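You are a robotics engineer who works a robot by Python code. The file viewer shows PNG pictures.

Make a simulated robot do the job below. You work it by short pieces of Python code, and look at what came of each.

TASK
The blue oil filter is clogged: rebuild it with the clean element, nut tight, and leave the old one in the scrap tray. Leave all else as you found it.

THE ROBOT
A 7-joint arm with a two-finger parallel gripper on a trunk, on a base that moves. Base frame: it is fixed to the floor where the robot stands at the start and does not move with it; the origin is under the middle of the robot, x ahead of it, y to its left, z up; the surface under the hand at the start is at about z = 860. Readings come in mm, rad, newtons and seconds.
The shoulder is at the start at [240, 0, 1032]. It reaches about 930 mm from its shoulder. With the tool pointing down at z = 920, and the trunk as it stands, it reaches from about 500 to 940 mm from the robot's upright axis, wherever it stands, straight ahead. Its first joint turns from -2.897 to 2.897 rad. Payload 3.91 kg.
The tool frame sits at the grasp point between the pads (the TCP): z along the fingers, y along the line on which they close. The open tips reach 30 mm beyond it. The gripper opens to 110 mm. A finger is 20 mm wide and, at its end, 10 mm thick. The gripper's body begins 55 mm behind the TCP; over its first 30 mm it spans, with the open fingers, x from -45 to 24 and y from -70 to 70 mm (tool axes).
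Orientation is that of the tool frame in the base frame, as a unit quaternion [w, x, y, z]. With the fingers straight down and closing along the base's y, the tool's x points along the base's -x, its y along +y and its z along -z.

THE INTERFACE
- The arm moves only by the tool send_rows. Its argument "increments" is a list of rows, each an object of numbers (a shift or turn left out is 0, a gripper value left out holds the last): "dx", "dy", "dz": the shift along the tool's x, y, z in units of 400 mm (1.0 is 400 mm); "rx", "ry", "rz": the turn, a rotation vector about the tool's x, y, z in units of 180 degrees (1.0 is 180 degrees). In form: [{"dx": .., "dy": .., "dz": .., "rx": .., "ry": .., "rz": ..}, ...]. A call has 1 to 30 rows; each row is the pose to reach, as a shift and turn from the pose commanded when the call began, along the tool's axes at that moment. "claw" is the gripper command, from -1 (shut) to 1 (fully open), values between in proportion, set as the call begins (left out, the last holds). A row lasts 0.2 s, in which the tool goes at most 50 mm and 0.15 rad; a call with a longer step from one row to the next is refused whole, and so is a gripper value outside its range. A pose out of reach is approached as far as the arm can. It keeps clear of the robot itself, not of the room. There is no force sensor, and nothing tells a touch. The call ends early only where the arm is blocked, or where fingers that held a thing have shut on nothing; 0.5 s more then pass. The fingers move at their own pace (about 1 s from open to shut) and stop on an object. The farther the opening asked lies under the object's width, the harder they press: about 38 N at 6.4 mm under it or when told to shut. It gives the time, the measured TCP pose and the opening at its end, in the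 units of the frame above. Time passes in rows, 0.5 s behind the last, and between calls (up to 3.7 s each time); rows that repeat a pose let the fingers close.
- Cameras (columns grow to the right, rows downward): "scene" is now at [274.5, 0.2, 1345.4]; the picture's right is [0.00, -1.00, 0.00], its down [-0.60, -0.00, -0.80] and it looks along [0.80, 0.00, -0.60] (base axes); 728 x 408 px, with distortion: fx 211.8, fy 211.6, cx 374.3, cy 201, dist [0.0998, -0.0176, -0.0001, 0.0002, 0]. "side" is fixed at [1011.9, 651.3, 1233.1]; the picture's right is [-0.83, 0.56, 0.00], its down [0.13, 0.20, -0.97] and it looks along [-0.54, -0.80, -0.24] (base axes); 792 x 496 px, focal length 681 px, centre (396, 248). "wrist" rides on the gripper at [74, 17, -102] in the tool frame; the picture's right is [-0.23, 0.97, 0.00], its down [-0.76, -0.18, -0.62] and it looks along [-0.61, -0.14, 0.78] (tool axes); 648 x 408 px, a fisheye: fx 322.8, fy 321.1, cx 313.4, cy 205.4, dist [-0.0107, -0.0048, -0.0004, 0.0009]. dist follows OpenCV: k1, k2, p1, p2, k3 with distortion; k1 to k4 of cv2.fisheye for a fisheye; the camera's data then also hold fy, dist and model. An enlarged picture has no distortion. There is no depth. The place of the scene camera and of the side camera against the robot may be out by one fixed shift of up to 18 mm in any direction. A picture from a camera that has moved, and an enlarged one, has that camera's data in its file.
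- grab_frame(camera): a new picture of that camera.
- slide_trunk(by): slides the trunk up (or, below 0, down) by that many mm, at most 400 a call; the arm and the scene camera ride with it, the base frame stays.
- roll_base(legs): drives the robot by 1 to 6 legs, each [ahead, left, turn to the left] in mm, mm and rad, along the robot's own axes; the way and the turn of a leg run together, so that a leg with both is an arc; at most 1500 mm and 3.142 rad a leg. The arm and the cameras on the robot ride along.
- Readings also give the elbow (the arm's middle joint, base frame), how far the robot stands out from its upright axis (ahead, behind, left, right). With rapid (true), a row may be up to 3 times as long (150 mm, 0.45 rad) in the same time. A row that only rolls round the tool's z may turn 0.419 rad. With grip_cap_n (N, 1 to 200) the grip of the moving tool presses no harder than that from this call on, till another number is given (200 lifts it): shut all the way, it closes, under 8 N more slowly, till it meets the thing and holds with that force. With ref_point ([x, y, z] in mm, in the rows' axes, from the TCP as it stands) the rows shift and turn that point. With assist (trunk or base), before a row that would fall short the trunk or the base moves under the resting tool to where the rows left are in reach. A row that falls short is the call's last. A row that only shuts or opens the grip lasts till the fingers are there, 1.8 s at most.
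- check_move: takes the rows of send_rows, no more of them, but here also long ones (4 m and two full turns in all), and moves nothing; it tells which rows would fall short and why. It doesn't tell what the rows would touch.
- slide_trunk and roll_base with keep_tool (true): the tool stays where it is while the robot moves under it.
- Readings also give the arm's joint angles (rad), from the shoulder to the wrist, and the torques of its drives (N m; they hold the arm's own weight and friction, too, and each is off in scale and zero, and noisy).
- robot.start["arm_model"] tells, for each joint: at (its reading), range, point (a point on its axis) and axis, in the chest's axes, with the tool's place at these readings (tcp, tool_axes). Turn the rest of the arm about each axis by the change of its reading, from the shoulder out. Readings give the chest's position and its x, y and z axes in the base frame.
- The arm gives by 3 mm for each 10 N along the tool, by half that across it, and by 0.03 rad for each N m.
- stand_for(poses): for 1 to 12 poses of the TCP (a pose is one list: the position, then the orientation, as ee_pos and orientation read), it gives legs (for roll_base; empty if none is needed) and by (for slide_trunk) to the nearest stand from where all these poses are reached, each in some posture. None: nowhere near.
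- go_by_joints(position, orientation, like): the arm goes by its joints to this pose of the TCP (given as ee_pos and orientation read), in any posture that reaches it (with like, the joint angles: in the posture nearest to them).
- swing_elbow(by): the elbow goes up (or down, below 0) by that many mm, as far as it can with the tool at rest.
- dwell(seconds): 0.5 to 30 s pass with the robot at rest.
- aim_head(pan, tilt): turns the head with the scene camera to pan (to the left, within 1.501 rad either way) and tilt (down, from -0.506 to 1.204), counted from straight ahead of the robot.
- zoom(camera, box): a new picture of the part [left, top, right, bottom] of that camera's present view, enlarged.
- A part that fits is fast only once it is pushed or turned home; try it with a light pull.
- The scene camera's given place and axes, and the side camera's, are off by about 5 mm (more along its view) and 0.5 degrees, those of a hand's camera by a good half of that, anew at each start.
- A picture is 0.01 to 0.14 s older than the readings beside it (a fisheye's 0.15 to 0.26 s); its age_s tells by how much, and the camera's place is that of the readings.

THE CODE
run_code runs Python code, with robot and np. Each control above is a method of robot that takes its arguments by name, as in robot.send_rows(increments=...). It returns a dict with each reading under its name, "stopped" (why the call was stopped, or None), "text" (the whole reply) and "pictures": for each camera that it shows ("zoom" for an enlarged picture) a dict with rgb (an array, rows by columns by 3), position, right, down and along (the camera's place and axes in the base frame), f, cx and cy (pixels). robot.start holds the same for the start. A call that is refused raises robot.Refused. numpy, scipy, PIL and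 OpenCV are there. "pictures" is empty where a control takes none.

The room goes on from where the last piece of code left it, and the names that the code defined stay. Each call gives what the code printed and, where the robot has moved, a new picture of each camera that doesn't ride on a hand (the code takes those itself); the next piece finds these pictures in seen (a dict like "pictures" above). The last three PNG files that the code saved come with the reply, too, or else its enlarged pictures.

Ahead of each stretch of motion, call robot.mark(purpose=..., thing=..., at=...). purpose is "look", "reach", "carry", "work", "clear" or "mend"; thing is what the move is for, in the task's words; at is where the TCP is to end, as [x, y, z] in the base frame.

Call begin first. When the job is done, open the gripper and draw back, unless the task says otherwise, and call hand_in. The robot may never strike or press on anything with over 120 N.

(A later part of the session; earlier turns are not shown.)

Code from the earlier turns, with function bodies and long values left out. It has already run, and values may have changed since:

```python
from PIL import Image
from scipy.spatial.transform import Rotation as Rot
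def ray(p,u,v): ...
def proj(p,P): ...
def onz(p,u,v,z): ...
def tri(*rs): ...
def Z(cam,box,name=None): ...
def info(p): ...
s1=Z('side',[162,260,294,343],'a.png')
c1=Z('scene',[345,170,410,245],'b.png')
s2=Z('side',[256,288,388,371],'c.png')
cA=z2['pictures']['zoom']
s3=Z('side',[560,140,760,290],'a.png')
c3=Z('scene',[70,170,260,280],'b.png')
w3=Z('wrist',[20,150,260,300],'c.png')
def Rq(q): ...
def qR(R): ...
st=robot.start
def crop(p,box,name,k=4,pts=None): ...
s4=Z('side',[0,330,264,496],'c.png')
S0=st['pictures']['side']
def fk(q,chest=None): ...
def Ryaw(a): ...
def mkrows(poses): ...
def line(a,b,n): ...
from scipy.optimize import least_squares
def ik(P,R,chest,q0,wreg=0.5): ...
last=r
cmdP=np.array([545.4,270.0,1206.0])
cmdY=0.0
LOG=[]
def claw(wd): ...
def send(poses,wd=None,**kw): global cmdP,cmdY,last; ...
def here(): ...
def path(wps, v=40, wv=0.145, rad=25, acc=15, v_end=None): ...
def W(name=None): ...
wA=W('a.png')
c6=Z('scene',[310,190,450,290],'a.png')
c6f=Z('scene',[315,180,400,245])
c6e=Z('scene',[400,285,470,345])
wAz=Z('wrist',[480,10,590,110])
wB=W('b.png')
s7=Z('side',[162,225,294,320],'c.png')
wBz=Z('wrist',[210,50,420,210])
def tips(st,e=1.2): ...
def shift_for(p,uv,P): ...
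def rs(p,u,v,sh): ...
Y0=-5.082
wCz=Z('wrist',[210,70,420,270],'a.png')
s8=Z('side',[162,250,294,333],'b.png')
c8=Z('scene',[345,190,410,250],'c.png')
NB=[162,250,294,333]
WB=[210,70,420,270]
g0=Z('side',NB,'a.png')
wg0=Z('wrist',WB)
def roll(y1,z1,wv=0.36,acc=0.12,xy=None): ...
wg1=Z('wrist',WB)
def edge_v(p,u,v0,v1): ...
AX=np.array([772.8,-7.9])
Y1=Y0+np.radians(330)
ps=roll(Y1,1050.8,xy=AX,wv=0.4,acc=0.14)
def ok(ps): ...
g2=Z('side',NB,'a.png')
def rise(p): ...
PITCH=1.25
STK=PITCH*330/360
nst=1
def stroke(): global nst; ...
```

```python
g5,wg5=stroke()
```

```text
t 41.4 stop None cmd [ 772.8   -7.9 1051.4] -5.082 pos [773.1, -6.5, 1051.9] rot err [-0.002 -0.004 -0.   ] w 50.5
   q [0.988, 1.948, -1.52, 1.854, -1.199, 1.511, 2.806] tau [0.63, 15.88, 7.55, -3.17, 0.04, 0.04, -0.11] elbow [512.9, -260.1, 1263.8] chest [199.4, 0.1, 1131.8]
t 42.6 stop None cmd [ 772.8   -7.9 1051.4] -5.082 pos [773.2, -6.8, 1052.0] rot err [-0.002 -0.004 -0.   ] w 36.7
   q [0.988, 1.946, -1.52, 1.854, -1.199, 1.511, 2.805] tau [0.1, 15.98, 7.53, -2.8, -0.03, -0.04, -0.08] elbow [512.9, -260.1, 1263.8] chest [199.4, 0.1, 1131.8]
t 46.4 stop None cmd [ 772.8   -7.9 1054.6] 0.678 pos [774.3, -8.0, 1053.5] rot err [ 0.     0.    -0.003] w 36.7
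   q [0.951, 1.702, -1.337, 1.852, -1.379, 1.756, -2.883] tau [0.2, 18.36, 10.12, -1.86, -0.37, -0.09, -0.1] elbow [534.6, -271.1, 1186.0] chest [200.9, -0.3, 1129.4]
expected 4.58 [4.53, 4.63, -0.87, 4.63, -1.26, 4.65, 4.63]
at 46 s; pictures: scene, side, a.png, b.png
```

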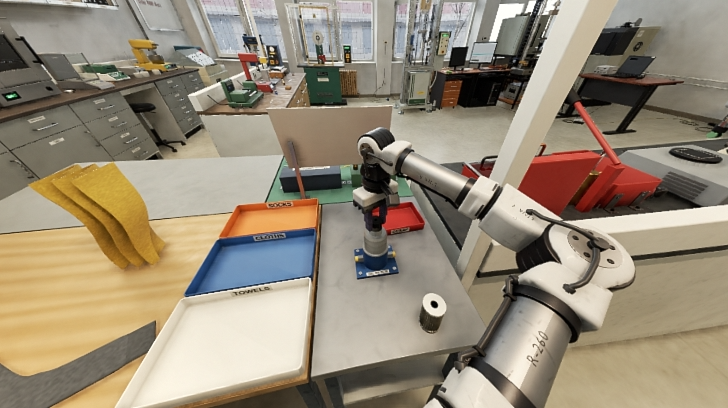

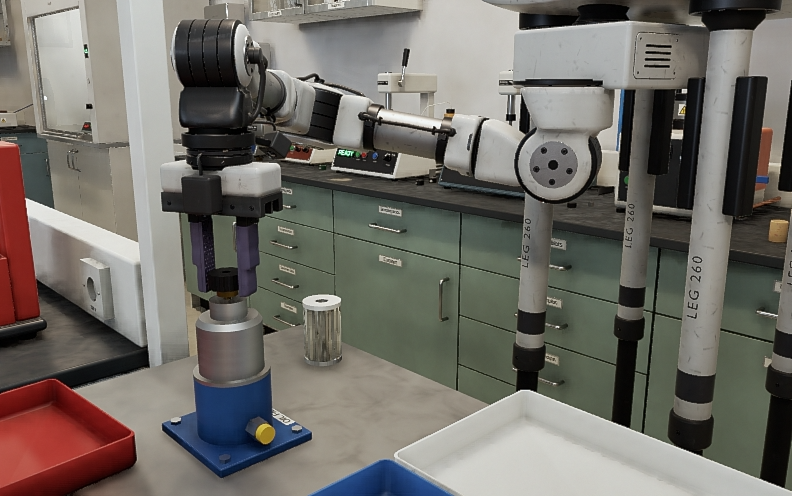

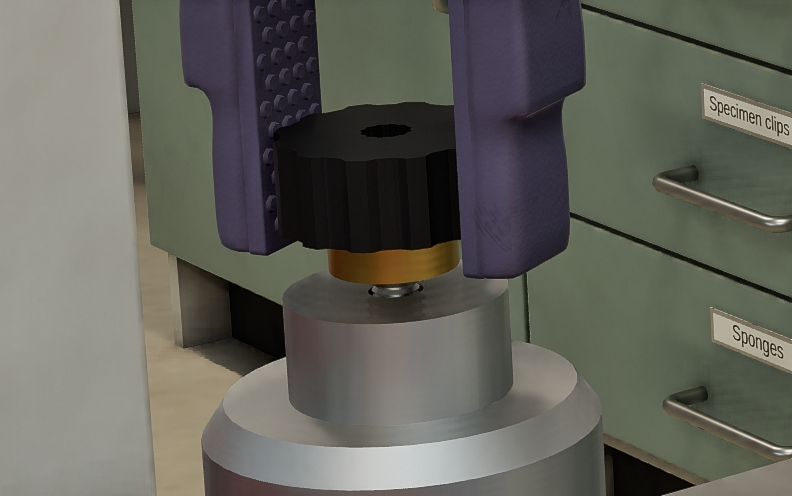

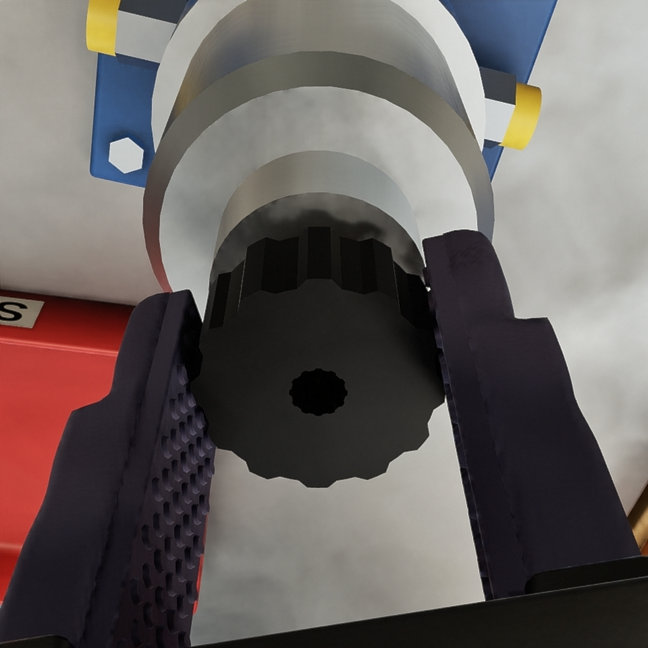

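```python
def rise(p):
    out=[]
    for u in (310,320,345,365,385,410,430):
        col=p['rgb'][150:300,u-2:u+3].astype(float).mean((1,2));i=np.argmax(col>48)
        out.append(round(float(edge_v(g0,u,255,285)-(150+i-.5))/5.62,2))
    return out
print(rise(g0),rise(g5))
g6,wg6=stroke()
```

```text
[0.04, 0.13, 22.43, -3.17, -0.06, 0.05, -0.03] [4.67, 4.75, -0.88, 4.48, 4.75, 4.68, 4.6]
t 50.6 stop None cmd [ 772.8   -7.9 1052.6] -5.082 pos [774.6, -7.7, 1053.6] rot err [-0.002 -0.004 -0.003] w 50.8
   q [0.984, 1.93, -1.504, 1.85, -1.21, 1.534, 2.817] tau [-0.11, 16.25, 7.47, -2.85, 0.03, 0.04, -0.13] elbow [518.2, -258.7, 1259.0] chest [200.7, -0.4, 1129.1]
t 51.6 stop None cmd [ 772.8   -7.9 1052.6] -5.082 pos [774.7, -7.6, 1053.6] rot err [-0.003 -0.002 -0.003] w 36.8
   q [0.984, 1.93, -1.504, 1.85, -1.21, 1.536, 2.815] tau [0.13, 16.02, 7.63, -2.58, -0.03, -0.03, -0.09] elbow [518.2, -258.7, 1259.0] chest [200.6, -0.3, 1129.1]
t 55.5 stop None cmd [ 772.8   -7.9 1055.7] 0.678 pos [773.7, -7.8, 1054.5] rot err [ 0.003 -0.003  0.004] w 36.8
   q [0.948, 1.686, -1.321, 1.85, -1.388, 1.775, -2.885] tau [0.4, 17.03, 7.9, -1.03, 0.08, 0.1, -0.03] elbow [536.0, -271.4, 1179.6] chest [200.7, -0.3, 1129.7]
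expected 5.73 [7.51, 7.42, 7.31, 4.12, 7.42, 7.53, 7.45]
at 55 s; pictures: scene, side, a.png, b.png
```

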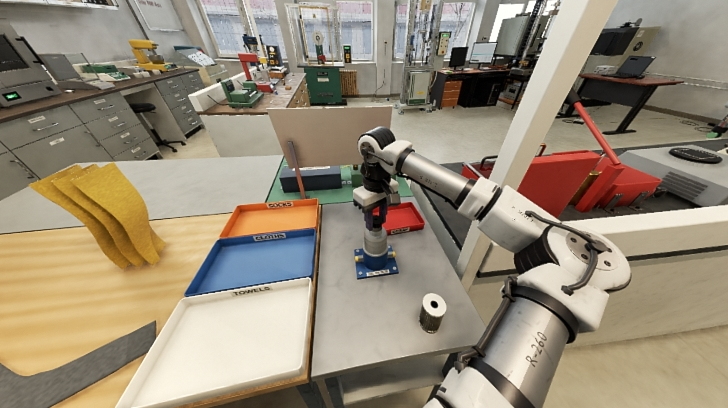

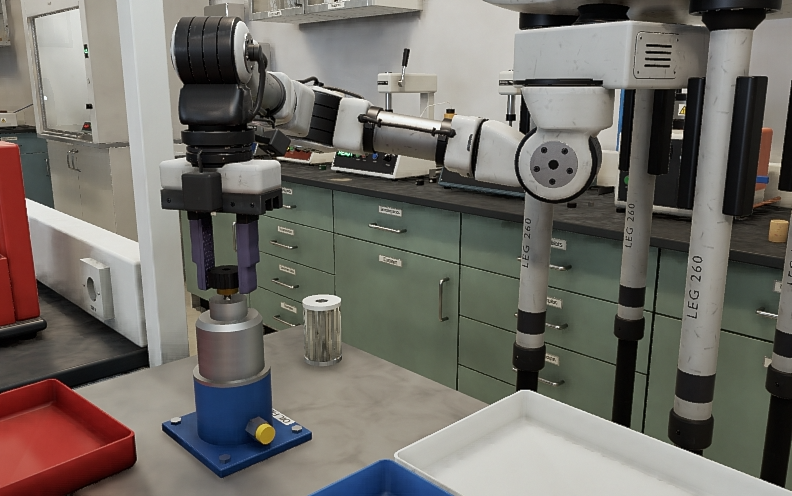

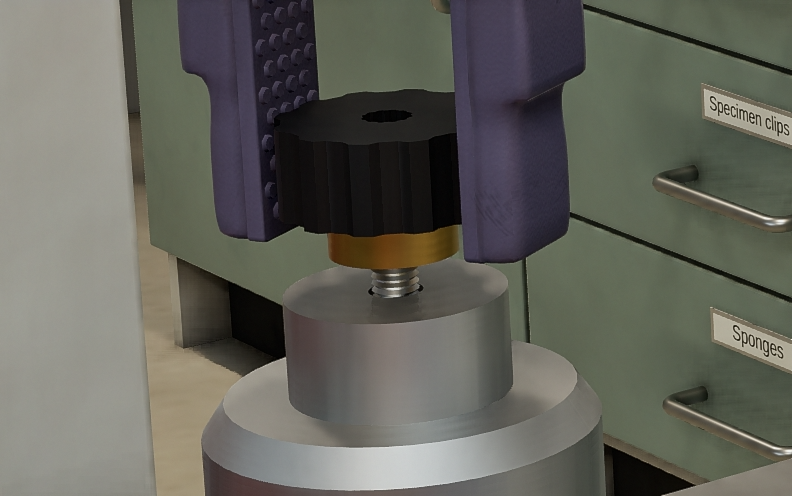

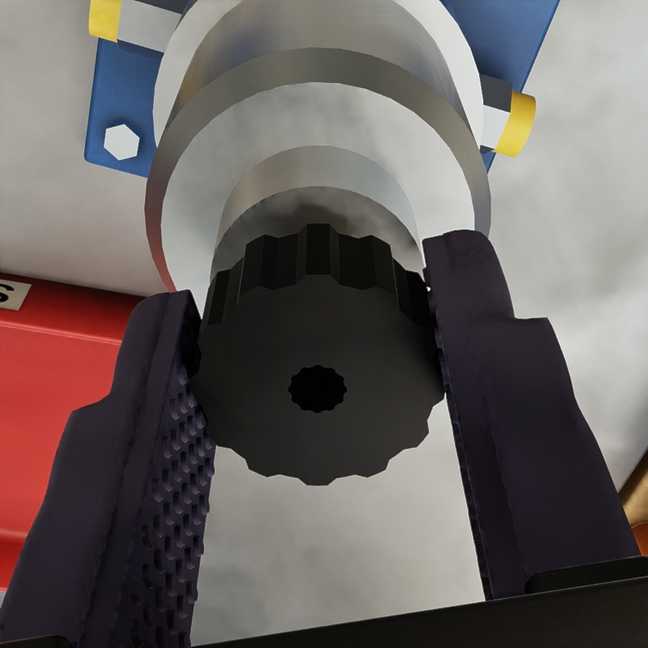

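```python
Image.fromarray(c6e['rgb']).save('a.png');Image.fromarray(wAz['rgb']).save('b.png')
s9=Z('side',[155,380,320,483],'c.png');info(s9)
```

```text
{'position': array([1011.9,  651.3, 1233.1]), 'right': array([-0.828,  0.56 ,  0.   ]), 'down': array([ 0.134,  0.197, -0.971]), 'along': array([-0.544, -0.804, -0.238]), 'f': 3270.6, 'cx': 1156.8, 'cy': -632.8, 'age_s': 0.083} (496, 792, 3)
at 55 s; pictures: a.png, b.png, c.png
```

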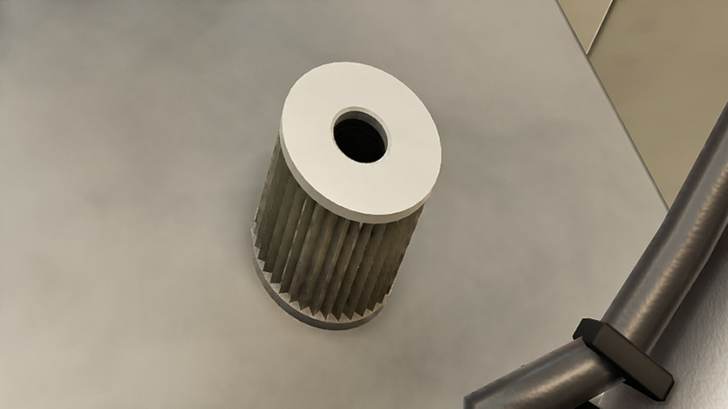

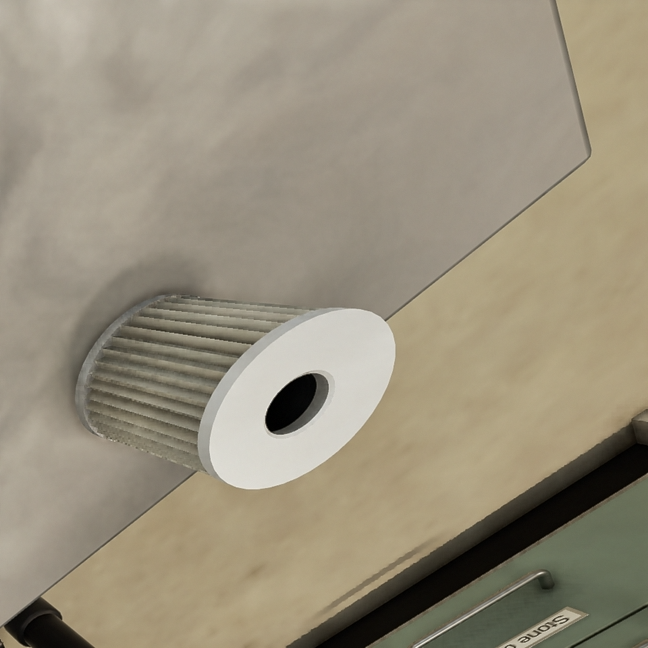

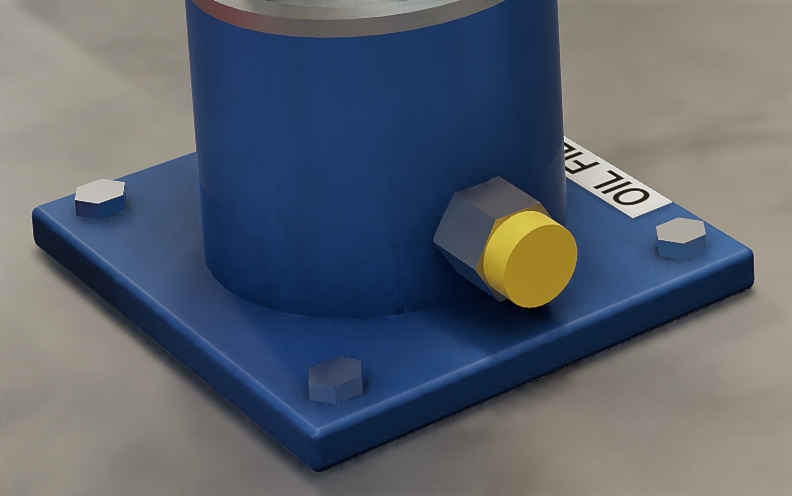

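```python
# stations: commanded pose + reading
def stn(cmd,rd): return dict(P=np.array(cmd[:3],float),Y=cmd[3],rd=rd)
def fromlog(i):
    l=LOG[i];return stn([*l[0],l[1]],dict(ee_pos=l[2],orientation=l[3],gripper_width=l[4]))
STN={'0':stn([485,270.3,1105.8,0],st),'A':fromlog(0),'B':fromlog(1),'C':fromlog(2),'g0':fromlog(3),'g1':fromlog(4),'g6':fromlog(len(LOG)-1)}
OBS=[ # cam, picture, station, point, u, v
('s',s9,None,'FR',101,191),('s',s9,None,'FL',335,371),('s',s9,None,'NL',681.5,231),('s',s1,None,'nut',387.3,96.3),('s',s2,None,'el',394,75),('s',s2,None,'tc',275,219.5),
('c',c6,None,'FL',272,250),('c',c6,None,'NL',283.5,340.5),('c',c6,None,'NR',423.5,321),('c',c6,None,'nut',346,128),('c',c6f,None,'nut',476.5,258.3),('c',c6e,None,'el',360.5,134.5),
('c',c1,None,'NL',271,356),('c',c1,None,'FL',255,255),('c',c1,None,'nut',354.5,51),('c',cA,None,'tc',583,336),
('w',wCz,'C','FR',85,27),('w',wCz,'C','NL',543,86),('w',wCz,'C','nut',323.5,376),('w',wg0,'g0','FR',81,31),('w',wg0,'g0','NL',543,91),('w',wg0,'g0','nut',318.5,392),
('w',wg1,'g1','NR',513,159),('w',wg6,'g6','FR',121,142),('w',wB,'B','FR',253,27.5),('w',wBz,'B','nut',335,333.7),('w',wB,'B','NL',374.5,90),
('w',wA,'A','NL',331,47),('w',wAz,'A','el',300,404),('w',wAz,'A','tc',589,156),('w',w3,'0','el',206,346),('w',w3,'0','tc',104,267),
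('s',s3,'0',0,139.5,353.5),('s',s3,'0',1,182,346),('s',s3,'0',2,481.5,439),('s',s7,'B',0,218,197),('s',s7,'B',2,541,149),('s',s8,'C',0,196,302),('s',s8,'C',2,579,276),
('c',c3,'0',2,301,302.5),('c',c3,'0',3,264,341.5),('c',c3,'0',1,546,341.5),('c',c6f,'A',0,224.5,234),('c',c6f,'A',1,253.5,207.5),('c',c6f,'A',2,359.5,289.5),('c',c8,'C',1,398,205),
('w',wCz,'C',1,117,305),('w',wCz,'C',3,503,222),('w',wCz,'C',0,157,397),('w',wBz,'B',1,122.2,428.2),('w',wBz,'B',3,498.2,347.7),('w',w3,'0',1,538,209),('w',w3,'0',0,566,261),('w',wg0,'g0',1,189,290),('w',wg0,'g0',3,423,238)]
SK=list(STN)
def cal(p,cam,x,tool=None,rd=None):
    Rc=np.stack([p['right'],p['down'],p['along']],1);o=np.array(p['position'],float)
    e=x[{'s':0,'c':6,'w':12}[cam]:][:6]
    if cam=='w' and tool is not None:
        Rr=Rq(rd['orientation']);o=tool[0]+tool[1]@(Rr.T@(o-rd['ee_pos']));Rc=tool[1]@Rr.T@Rc
    o=o+Rc@e[:3];Rc=Rc@Rot.from_rotvec(e[3:]).as_matrix()
    q=dict(p);q.update(position=o,right=Rc[:,0],down=Rc[:,1],along=Rc[:,2]);return q
def unpack(x):
    ax,ay,zn,zb,rb,th=x[18:24];pts={'nut':np.array([ax,ay,zn]),'el':x[24:27],'tc':x[27:30]}
    for k,a in dict(FL=45,NL=135,NR=225,FR=315).items(): pts[k]=np.array([ax+rb*np.cos(np.radians(a)+th),ay+rb*np.sin(np.radians(a)+th),zb])
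    tl={k:(STN[k]['P']+x[33+6*i:][:3],Rot.from_rotvec(x[36+6*i:][:3]).as_matrix()@Ryaw(STN[k]['Y'])) for i,k in enumerate(SK)}
    return pts,tl
def res(x,show=False):
    pts,tl=unpack(x);r=[]
    for cam,p,s,k,u,v in OBS:
        q=cal(p,cam,x,tl.get(s),STN[s]['rd'] if s else None)
        if isinstance(k,int):
            g=STN[s]['rd']['gripper_width']/2+x[30];P=tl[s][0]+tl[s][1]@np.array([(-1,1)[k%2]*x[31],(-g,g)[k//2],x[32]])
        else: P=pts[k]
        d=proj(q,P)[0]-(u,v);mm=p['f']/np.linalg.norm(P-q['position']);sg=np.hypot(.7,mm*(.3 if isinstance(k,int) else 1 if k=='tc' else .1))
        r+=list(d/sg)
        if show and np.abs(d/sg).max()>1.5: print(cam,s,k,d)
    r+=list(x[0:3]/10)+list(x[3:6]/.009)+list(x[6:9]/10)+list(x[9:12]/.009)+list(x[12:15]/3)+list(x[15:18]/.005)
    r+=[(x[30]-1.2)/.5,(x[31]-10)/.4,(x[32]-30)/.5]
    for i in range(len(SK)): r+=list(x[33+6*i:][:3]/.5)+list(x[36+6*i:][:3]/.003)
    return np.array(r)
x0=np.r_[np.zeros(18),773,-8,1039,872,62,.17,598,-143,942,562,-284,858,1.2,10,30,np.zeros(6*len(SK))]
sol=least_squares(res,x0,x_scale='jac');X=sol.x;res(X,True);print(sol.cost,len(sol.fun),len(X))
sd=np.sqrt(np.diag(np.linalg.inv(sol.jac.T@sol.jac)))
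print(X[:6],X[6:12],X[12:18]);print(X[18:33]);print(sd[18:33]);print(X[33:].reshape(-1,6))
S=lambda p:cal(p,'s',X);C=lambda p:cal(p,'c',X)
def Wc(p): return cal(p,'w',X,(cmdP.copy(),Ryaw(cmdY)),last)
def zat(p,u,v,xy):
    o,d=ray(p,u,v);t=(np.array(xy)-o[:2])@d[:2]/(d[:2]@d[:2]);return o+d*t
for zt in (866,868,870):
    a=onz(S(s9),316,432,zt);print(a,zat(S(s9),318,472,a[:2]),np.linalg.norm(a[:2]-X[18:20]),np.linalg.norm(onz(S(s9),33,210,zt)[:2]-X[18:20]),np.linalg.norm(onz(S(s9),753,251,zt)[:2]-X[18:20]))
```

```text
s None FR [ 5.754 12.48 ]
s None FL [-24.809   0.561]
s None NL [  8.28  -16.289]
s None nut [5.745 4.451]
s None el [-1.794 -1.274]
s None tc [-12.408  -5.74 ]
c None FL [ 4.904 -3.52 ]
c None NL [4.768 3.894]
c None NR [-10.078   8.472]
c None nut [-0.429 -1.52 ]
c None nut [-0.994 -2.884]
c None el [-0.25   1.514]
c None NL [3.811 3.85 ]
c None FL [ 4.885 -4.355]
c None nut [-3.223 -1.486]
w C FR [0.728 3.737]
w C NL [ 0.733 -4.487]
w C nut [-0.818  3.589]
w g0 FR [1.903 2.994]
w g0 NL [-1.005 -4.31 ]
w g1 NR [-2.011  1.507]
w B FR [0.53  3.911]
w B nut [ 4.713 -0.409]
w B NL [ 0.448 -3.334]
w A NL [ 5.828 -2.535]
w A el [-1.427 -0.037]
w 0 el [-1.217  0.027]
w 0 tc [ 0.294 -1.82 ]
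s 0 0 [ 3.246 -1.348]
s 0 1 [ 3.369 -3.358]
s 0 2 [-2.848  0.915]
s B 0 [15.288  4.041]
s B 2 [ 3.005 -1.753]
s C 0 [7.122 5.071]
s C 2 [-0.99  -3.959]
c 0 3 [-1.96  0.14]
c 0 1 [ 5.609 -0.345]
c A 0 [0.709 1.72 ]
c A 2 [-0.093 -2.402]
c C 1 [-7.582 -5.687]
w C 1 [-7.562 -0.969]
w C 3 [-3.323  3.685]
w C 0 [-7.893  2.296]
w B 1 [ 2.661 -5.792]
w B 3 [ 5.602 -1.436]
w 0 1 [-3.209 -4.469]
w 0 0 [-2.517 -2.422]
w g0 3 [3.081 2.044]
1813.3081489885099 173 75
[-19.16  -13.283   3.234  -0.017   0.029   0.011] [-13.379  15.418  -2.349   0.01    0.036   0.009] [-1.398 -1.78   4.023  0.003  0.009 -0.01 ]
[ 773.341   -9.402 1039.011  871.981   66.959    0.115  590.383 -142.317
  938.728  550.346 -287.55   850.283    0.301    9.627   29.976]
[0.269 0.266 0.579 0.648 0.125 0.002 0.459 0.527 0.769 0.8   1.032 1.24
 0.103 0.102 0.492]
[[ 0.391  0.792 -1.043 -0.     0.003 -0.02 ]
 [-0.692 -0.144 -1.109  0.003  0.    -0.016]
 [-0.454 -1.9    1.331  0.002  0.004 -0.   ]
 [ 1.915 -1.309  1.352 -0.005  0.005  0.023]
 [ 0.852 -0.606 -0.993 -0.005  0.005  0.026]
 [-2.193  2.912  0.393  0.018  0.015 -0.008]
 [ 0.177  0.262  0.066  0.002 -0.001  0.001]]
[819.144  55.719 866.   ] [819.354  55.644 856.78 ] 79.61527085526689 87.54314522389872 82.10537801935004
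[820.225  58.775 868.   ] [820.434  58.702 858.829] 82.7424752019718 85.79782654600538 83.02345297520564
[821.307  61.832 870.   ] [821.515  61.759 860.878] 85.87823690715604 84.19191127535585 84.07899029716845
at 55 s; pictures: none, as the robot has not moved
```

```python
def unpack(x):
    ax,ay,zn,zb,rb,th=x[18:24];pts={'nut':np.array([ax,ay,zn]),'el':x[24:27],'tc':x[27:30]};h=x[-1]
    for k,a in dict(FL=h,NL=180-h,NR=180+h,FR=-h).items(): pts[k]=np.array([ax+rb*np.cos(np.radians(a)+th),ay+rb*np.sin(np.radians(a)+th),zb])
    tl={k:(STN[k]['P']+x[33+6*i:][:3],Rot.from_rotvec(x[36+6*i:][:3]).as_matrix()@Ryaw(STN[k]['Y'])) for i,k in enumerate(SK)}
    return pts,tl
sol=least_squares(res,np.r_[x0,45],x_scale='jac');X=sol.x;res(X,True);print(sol.cost,len(sol.fun),len(X))
sd=np.sqrt(np.diag(np.linalg.inv(sol.jac.T@sol.jac)))
print(X[:6],X[6:12],X[12:18]);print(X[18:33],X[-1]);print(sd[18:33]);print(X[33:-1].reshape(-1,6))
for zt in (866,868,870):
    a=onz(S(s9),316,432,zt);print(a,zat(S(s9),318,472,a[:2]),np.linalg.norm(a[:2]-X[18:20]),np.linalg.norm(onz(S(s9),33,210,zt)[:2]-X[18:20]),np.linalg.norm(onz(S(s9),753,251,zt)[:2]-X[18:20]))
print('neck top',zat(S(g6),395.5,291.5,X[18:20]),'nut top now',zat(S(g6),387,115.3,X[18:20]))
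```

```text
w C FR [-1.936 -0.298]
w C NL [1.366 0.73 ]
w C nut [-2.548  2.096]
w B FR [0.552 1.295]
w B nut [ 2.854 -0.152]
w A NL [1.373 1.292]
s B 0 [4.635 0.098]
s B 2 [3.381 0.429]
s C 0 [-5.427 -1.478]
s C 2 [-4.819 -1.057]
c C 1 [-1.861 -2.539]
w C 1 [-4.62   1.747]
w C 3 [-5.648  1.953]
w C 0 [-4.613  1.867]
w B 1 [ 5.156 -3.162]
w B 3 [ 3.132 -3.163]
w 0 1 [ 1.3   -2.265]
w 0 0 [ 1.827 -2.076]
98.47560929088958 173 76
[ 3.546  1.578  7.74   0.006 -0.001  0.001] [ 2.999  4.189  0.288 -0.008  0.004 -0.002] [-0.442 -1.446 -0.152  0.001  0.     0.002]
[ 772.702   -8.173 1038.931  872.971   68.151    0.16   593.381 -144.369
  943.991  555.338 -287.378  858.245    0.898    9.649   29.973] 50.9165528972022
[0.27  0.266 0.579 0.642 0.129 0.002 0.465 0.522 0.766 0.803 1.01  1.225
 0.104 0.102 0.492]
[[-0.035  0.057  0.133 -0.003 -0.003  0.002]
 [ 0.093 -0.309 -0.313  0.002  0.     0.003]
 [-1.187 -0.14   0.36   0.003  0.004 -0.002]
 [ 1.03   0.041  0.869 -0.003  0.002 -0.003]
 [-0.149 -0.124 -0.58   0.002  0.    -0.002]
 [ 0.548  0.657 -0.343  0.005 -0.004  0.   ]
 [-0.277 -0.165 -0.11  -0.001  0.002 -0.001]]
[814.343  59.516 866.   ] [814.48   59.472 856.962] 79.4727555525492 86.24261254635631 83.18221081631937
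[815.391  62.749 868.   ] [815.527  62.705 859.012] 82.77900931862268 84.3023088329983 84.01096662563772
[816.439  65.981 870.   ] [816.575  65.937 861.062] 86.09241752758713 82.51416814071278 84.99330839593314
neck top [ 772.763   -8.195 1014.7  ] nut top now [ 772.393   -8.064 1046.276]
at 55 s; pictures: none, as the robot has not moved
```

```python
NUT=np.array([650.,70.]);print(proj(S(S0),[[*NUT,860],[635,-25,860]]))
robot.mark(purpose='carry',thing='nut',at=[*NUT,892.8])
send(ok(path([[*AX,1098,Y1],[*NUT,1060,Y1],[*NUT,892.8,Y1]],rad=60,acc=10,v_end=6)))
def box(cam,P,hw,hh):
    p=robot.grab_frame(camera=cam)['pictures'][cam];p={'side':S,'scene':C,'wrist':Wc}[cam](p)
    u,v=proj(p,P)[0];H,Wd=p['rgb'].shape[:2]
    return [int(max(0,u-hw)),int(max(0,v-hh)),int(min(Wd,u+hw)),int(min(H,v+hh))]
n1=Z('side',box('side',[*NUT,875],66,41),'a.png');wn1=Z('wrist',WB,'b.png');g7=Z('side',NB,'c.png')
```

```text
[[370.231 432.727]
 [339.427 397.223]]
t 58.5 stop None cmd [650.   70.  892.8] 0.678 pos [651.9, 69.5, 893.6] rot err [ 0.001 -0.004 -0.001] w 36.8
   q [0.948, 1.606, -1.686, 2.3, -1.623, 1.461, -2.464] tau [0.08, 13.64, 6.84, 0.33, -0.07, -0.12, -0.11] elbow [536.3, -273.8, 1138.6] chest [200.6, -0.3, 1129.8]
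at 58 s; pictures: scene, side, a.png, b.png, c.png
```

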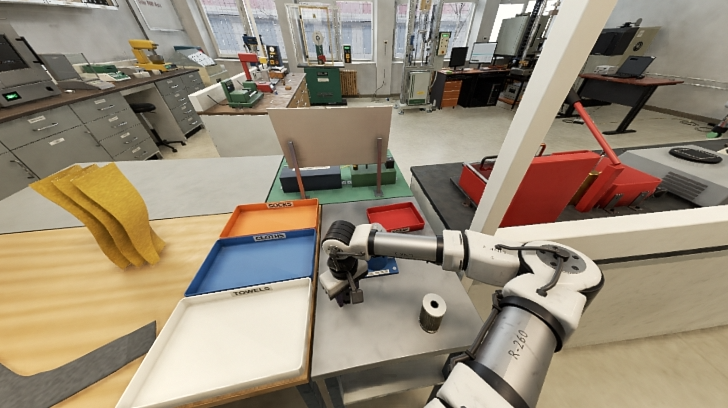

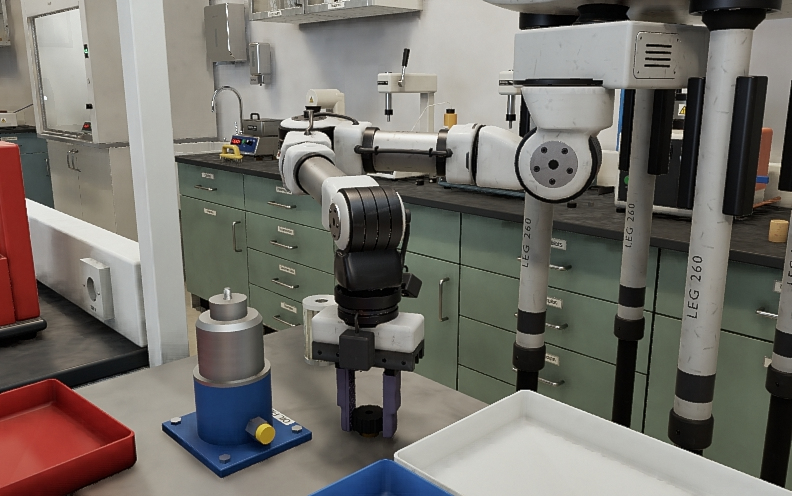

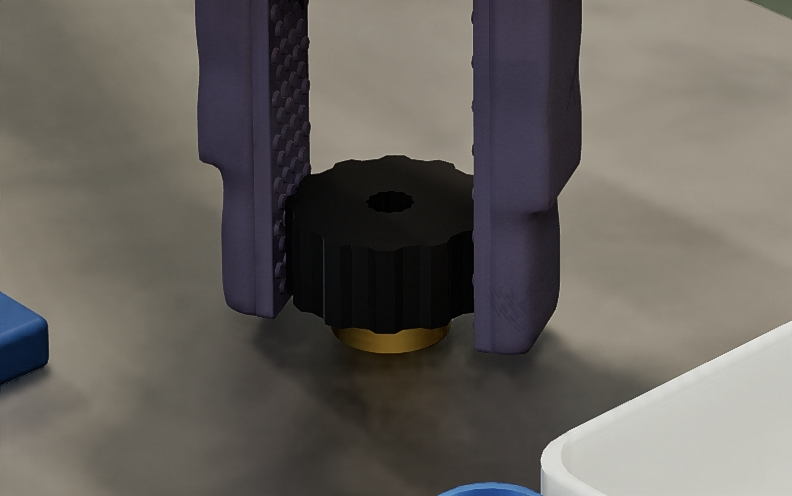

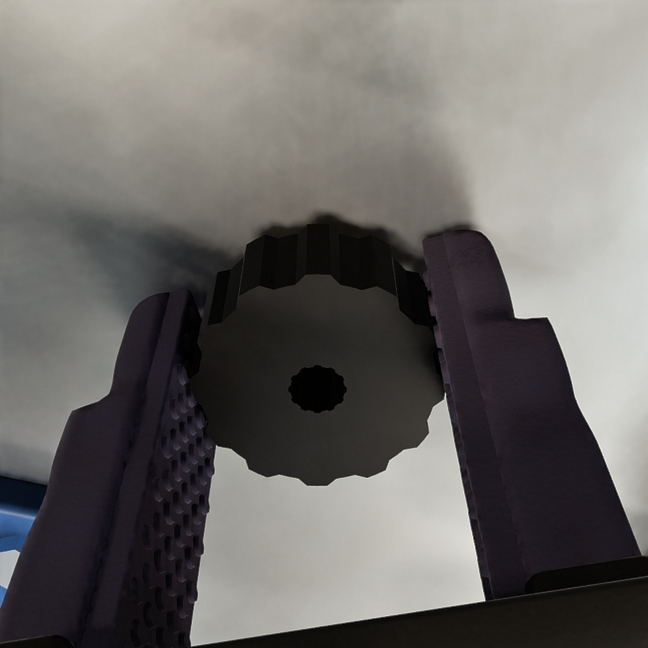

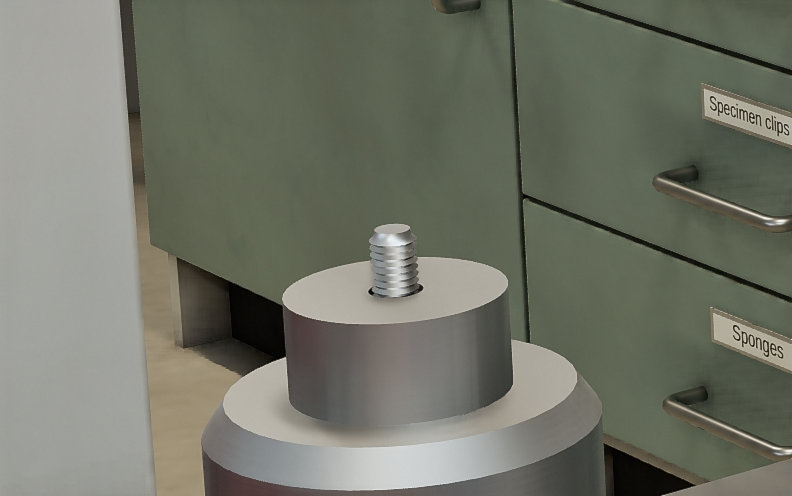

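```python
robot.mark(purpose='clear',thing='nut',at=[*NUT,892.8])
send([here()],wd=60)
n2=Z('side',box('side',[*NUT,875],66,41),'a.png');wn2=Z('wrist',WB)
robot.mark(purpose='reach',thing='filter bowl',at=[*AX,1029])
send(ok(path([[*NUT,1085,Y1],[*AX,1085,0],[*AX,1029,0]],rad=55,v_end=8)))
g8=Z('side',NB,'b.png');wg8=Z('wrist',WB)
Image.fromarray(np.hstack([wn2['rgb'],wg8['rgb']])).save('c.png')
```

```text
t 59.2 stop None cmd [650.   70.  892.8] 0.678 pos [651.9, 69.5, 893.5] rot err [ 0.001 -0.004 -0.001] w 59.7
   q [0.948, 1.606, -1.686, 2.3, -1.625, 1.461, -2.464] tau [0.08, 14.2, 6.9, 0.67, 0.02, -0.02, -0.09] elbow [536.3, -273.8, 1138.6] chest [200.6, -0.3, 1129.8]
t 62.2 stop None cmd [ 772.8   -7.9 1029. ] 0.0 pos [774.2, -6.1, 1030.4] rot err [0.002 0.002 0.002] w 59.7
   q [0.974, 1.785, -1.459, 1.868, -1.33, 1.613, -2.231] tau [0.48, 16.32, 7.98, -1.18, -0.01, -0.1, -0.12] elbow [529.7, -268.3, 1211.9] chest [200.6, -0.3, 1129.8]
at 62 s; pictures: scene, side, a.png, b.png, c.png
```

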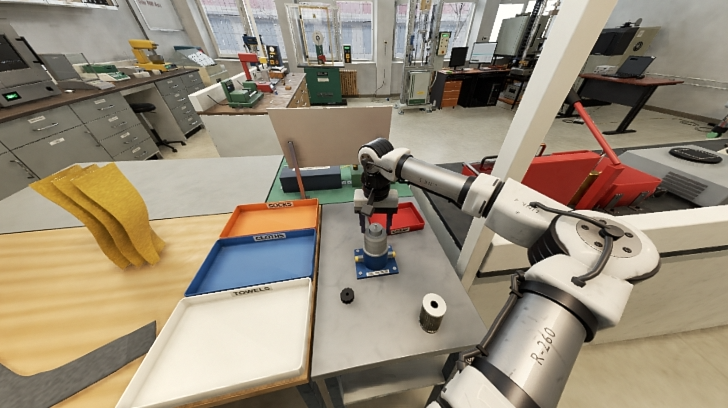

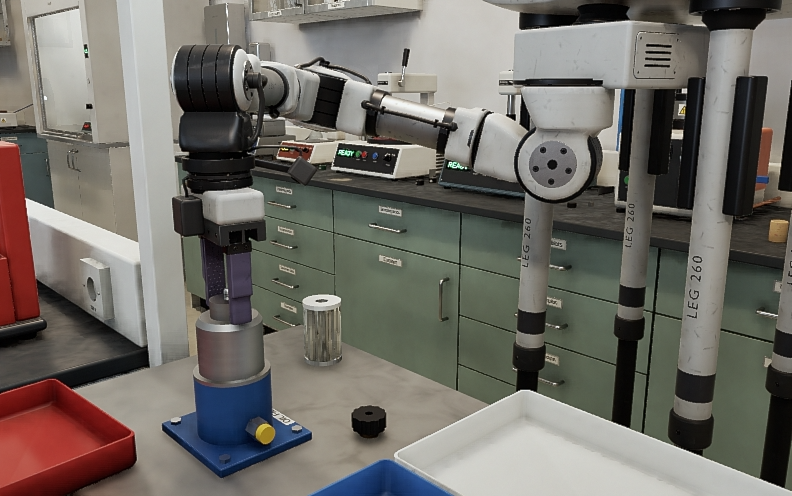

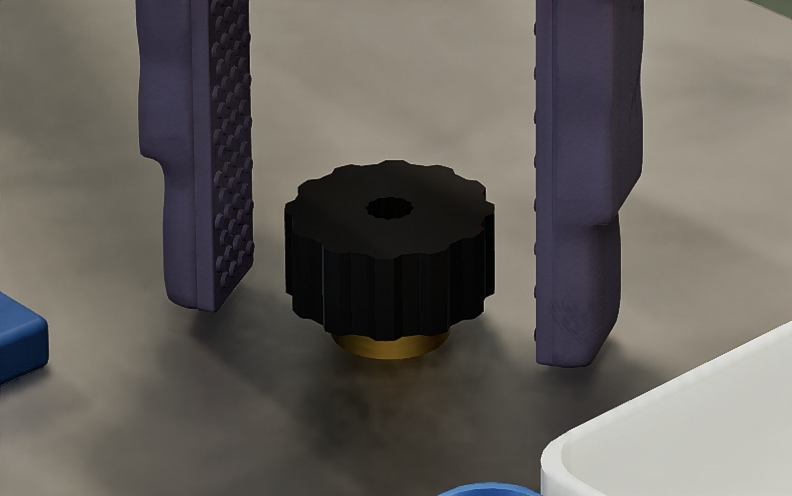

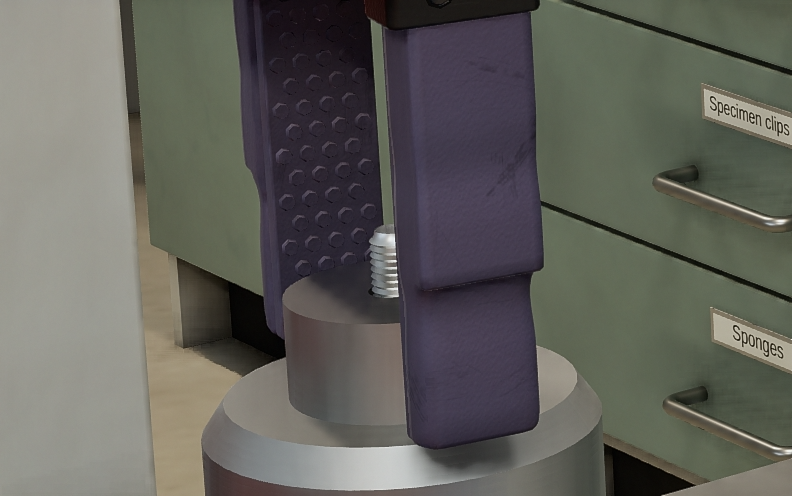

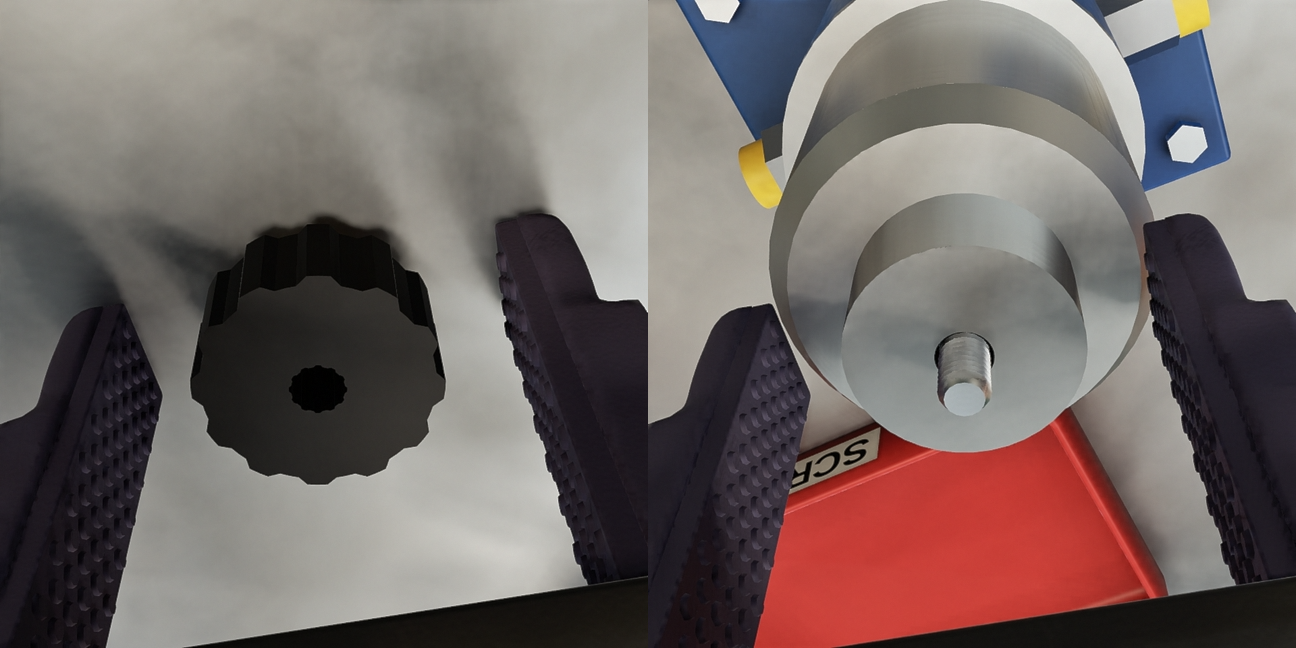

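```python
print('stud top',zat(S(g7),392,229,AX),onz(Wc(wg8),316,399,1026))
FB=[130,190,330,430]
f0=Z('side',[162,330,294,413])
robot.mark(purpose='reach',thing='filter bowl',at=[*AX,1029])
send([here()],wd=0)
wb0=Z('wrist',WB);f1=Z('side',[162,330,294,413])
robot.mark(purpose='carry',thing='filter bowl',at=[*AX,1145])
send(ok(path([[*AX,1145,0]],v=22,acc=5,v_end=12)))
f2=Z('side',FB,'a.png');wb1=Z('wrist',WB);info(f2)
Image.fromarray(np.hstack([wb0['rgb'],wb1['rgb']])).save('b.png')
cf2=Z('scene',[335,190,420,285],'c.png')
```

```text
stud top [ 772.804   -7.902 1026.067] [ 771.023   -9.27  1026.   ]
t 63.6 stop None cmd [ 772.8   -7.9 1029. ] 0.0 pos [774.0, -5.9, 1030.5] rot err [0.002 0.    0.002] w 37.0
   q [0.974, 1.785, -1.459, 1.868, -1.332, 1.613, -2.229] tau [0.15, 16.99, 7.69, -1.41, -0.15, 0.0, -0.02] elbow [529.7, -268.3, 1211.9] chest [200.6, -0.3, 1129.8]
t 65.6 stop None cmd [ 772.8   -7.9 1145. ] 0.0 pos [772.8, -7.2, 1144.6] rot err [0.002 0.    0.002] w 37.0
   q [0.955, 1.93, -1.299, 1.73, -1.162, 1.765, -2.276] tau [0.24, 17.24, 8.13, -2.83, -0.01, -0.07, -0.04] elbow [522.0, -253.5, 1265.4] chest [200.8, -0.3, 1129.8]
{'position': array([1011.9,  651.3, 1233.1]), 'right': array([-0.828,  0.56 ,  0.   ]), 'down': array([ 0.134,  0.197, -0.971]), 'along': array([-0.544, -0.804, -0.238]), 'f': 1408.2, 'cx': 739.1, 'cy': 119.9, 'age_s': 0.102} (496, 792, 3)
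at 66 s; pictures: scene, side, a.png, b.png, c.png
```

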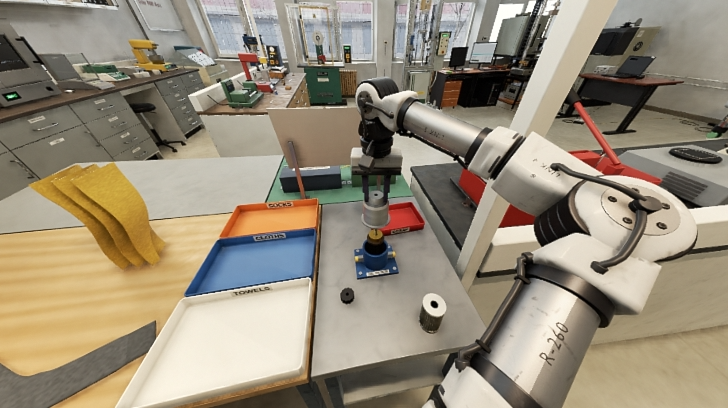

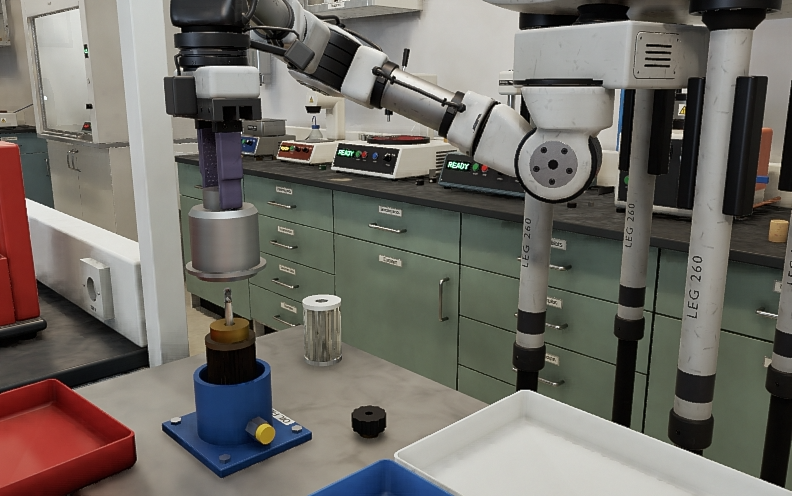

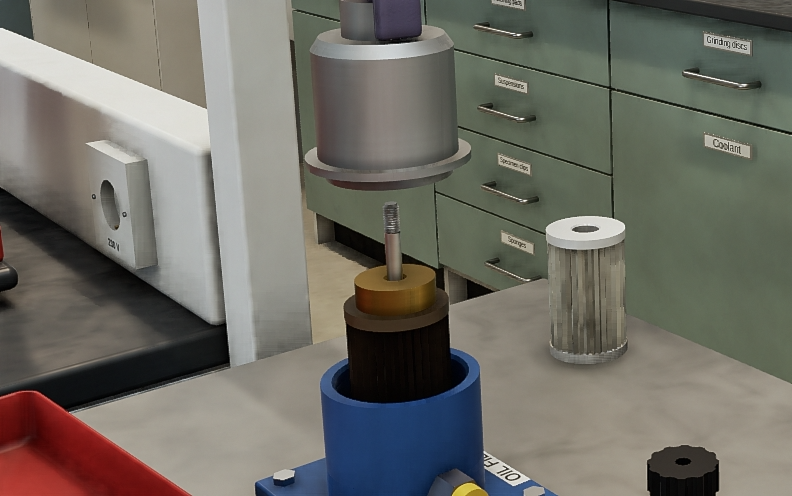

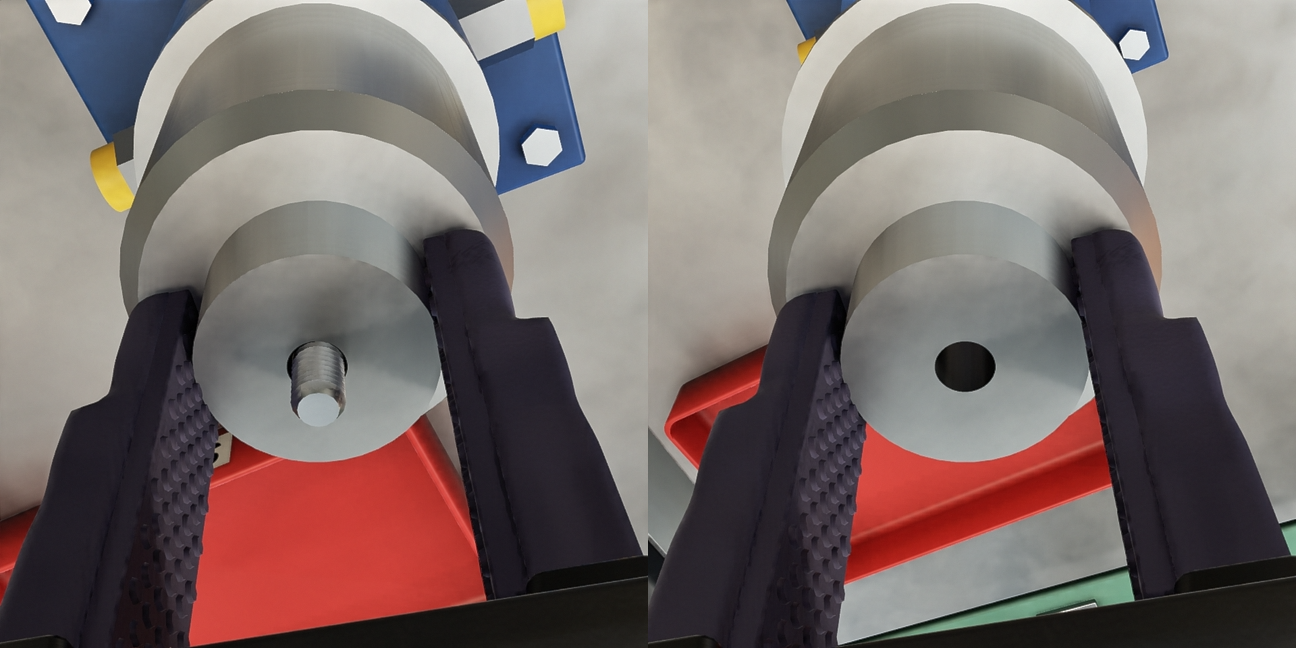

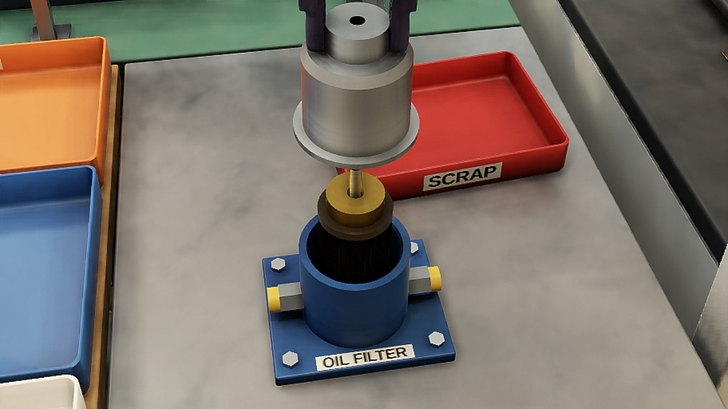

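```python
f3=Z('side',[162,305,294,388],'a.png');f4=Z('side',[162,240,294,323],'b.png');cf3=Z('scene',[355,215,395,260],'c.png')
info(f3);info(f4)
```

```text
{'position': array([1011.9,  651.3, 1233.1]), 'right': array([-0.828,  0.56 ,  0.   ]), 'down': array([ 0.134,  0.197, -0.971]), 'along': array([-0.544, -0.804, -0.238]), 'f': 4071.8, 'cx': 1400.0, 'cy': -340.6, 'age_s': 0.102} (496, 792, 3)
{'position': array([1011.9,  651.3, 1233.1]), 'right': array([-0.828,  0.56 ,  0.   ]), 'down': array([ 0.134,  0.197, -0.971]), 'along': array([-0.544, -0.804, -0.238]), 'f': 4071.8, 'cx': 1400.0, 'cy': 47.8, 'age_s': 0.102} (496, 792, 3)
at 66 s; pictures: a.png, b.png, c.png
```

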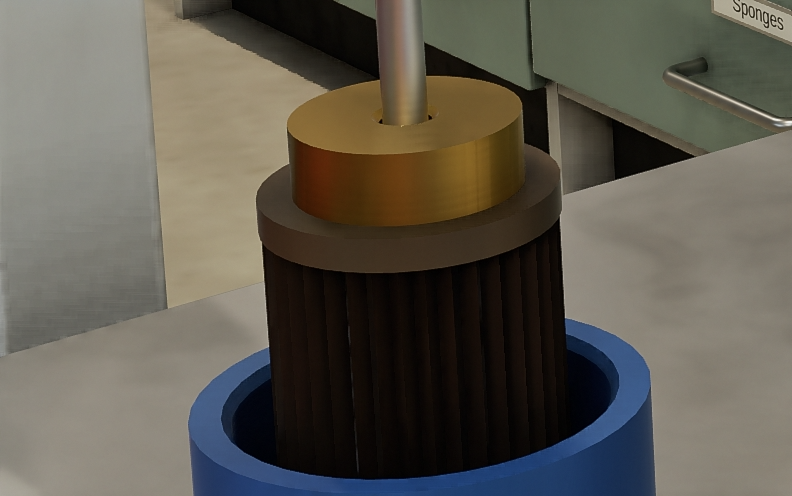

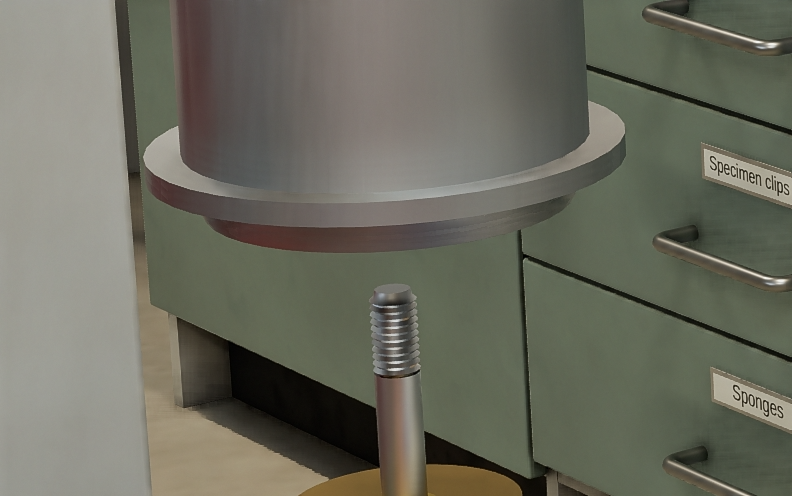

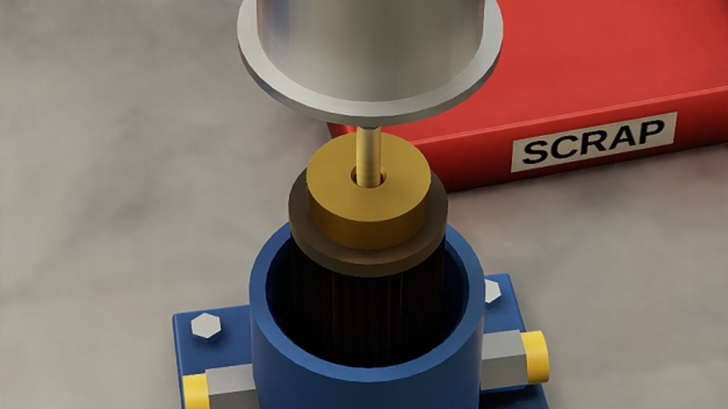

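```python
def circ(p,pts,xy,z0,r0=None):
    # horizontal circle about a known axis -> z, r
    def f(x):
        return [np.linalg.norm(onz(p,u,v,x[0])[:2]-xy)-(x[1] if r0 is None else r0) for u,v in pts]
    s=least_squares(f,[z0,20.]);return s.x.round(2),np.abs(s.fun).max().round(2)
A0=np.array([772.7,-8.2])
print('spacer top',circ(S(f3),[(287.5,126),(523,104),(400,154),(420,76),(340,150),(470,143)],A0,985))
print('spacer bottom',circ(S(f3),[(293,198),(525,175),(400,226),(350,223),(470,214)],A0,975))
print('elem top',circ(S(f3),[(257,202),(561,175),(400,240),(320,235),(500,219)],A0,975))
print('housing rim out',circ(S(f3),[(189,426),(651,378),(400,491),(250,358),(590,326)],A0,935))
print('housing rim in',circ(S(f3),[(221,421),(619,383),(400,479),(580,338)],A0,935))
print('flange top',circ(S(f4),[(143,160),(625,125),(380,202),(250,199),(520,184)],A0,1050))
print('flange bottom',circ(S(f4),[(146,184),(626,150),(380,226),(250,223),(520,208)],A0,1050))
print('spigot bottom',circ(S(f4),[(206,219),(573,197),(380,252),(280,249),(480,241)],A0,1040))
print('tray',[onz(C(c6),u,v,893) for u,v in [(307,77),(494,48),(550,134)]],onz(S(s4),398,303,893),onz(S(s4),158,147,893))
print(tri(ray(C(c6),548,134),ray(S(s4),158,147)))
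```

```text
spacer top (array([987.05,  20.05]), np.float64(0.85))
spacer bottom (array([974.02,  19.8 ]), np.float64(0.45))
elem top (array([973.92,  25.89]), np.float64(0.59))
housing rim out (array([934.03,  39.64]), np.float64(0.34))
housing rim in (array([934.07,  34.54]), np.float64(0.21))
flange top (array([1052.46,   40.08]), np.float64(0.8))
flange bottom (array([1048.37,   39.94]), np.float64(0.81))
spigot bottom (array([1041.29,   30.62]), np.float64(0.87))
tray [array([1007.587,   28.459,  893.   ]), array([1056.138, -163.405,  893.   ]), array([ 925.954, -196.561,  893.   ])] [876.426 -13.871 893.   ] [ 923.896 -196.389  893.   ]
(array([ 924.289, -194.141,  894.156]), [0.3, 0.3])
at 66 s; pictures: none, as the robot has not moved
```

```python
BOWL=np.array([698.,-152.]);SP=np.array([645.,-20.])
robot.mark(purpose='carry',thing='filter bowl',at=[*BOWL,960])
send(ok(path([[*BOWL,1145,0],[*BOWL,960,0]],rad=60,acc=12,v_end=6)))
BB=box('side',[*BOWL,895],80,50)
b1=Z('side',BB,'a.png');wb2=Z('wrist',WB,'b.png')
```

```text
t 68.4 stop None cmd [ 698. -152.  960.] 0.0 pos [698.4, -151.0, 961.8] rot err [0.002 0.    0.002] w 37.0
   q [1.403, 1.62, -1.501, 2.075, -1.494, 1.607, -2.464] tau [-0.5, 14.82, 7.02, -0.38, 0.11, 0.09, -0.12] elbow [397.3, -346.1, 1152.2] chest [200.5, -0.2, 1129.7]
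at 68 s; pictures: scene, side, a.png, b.png
```

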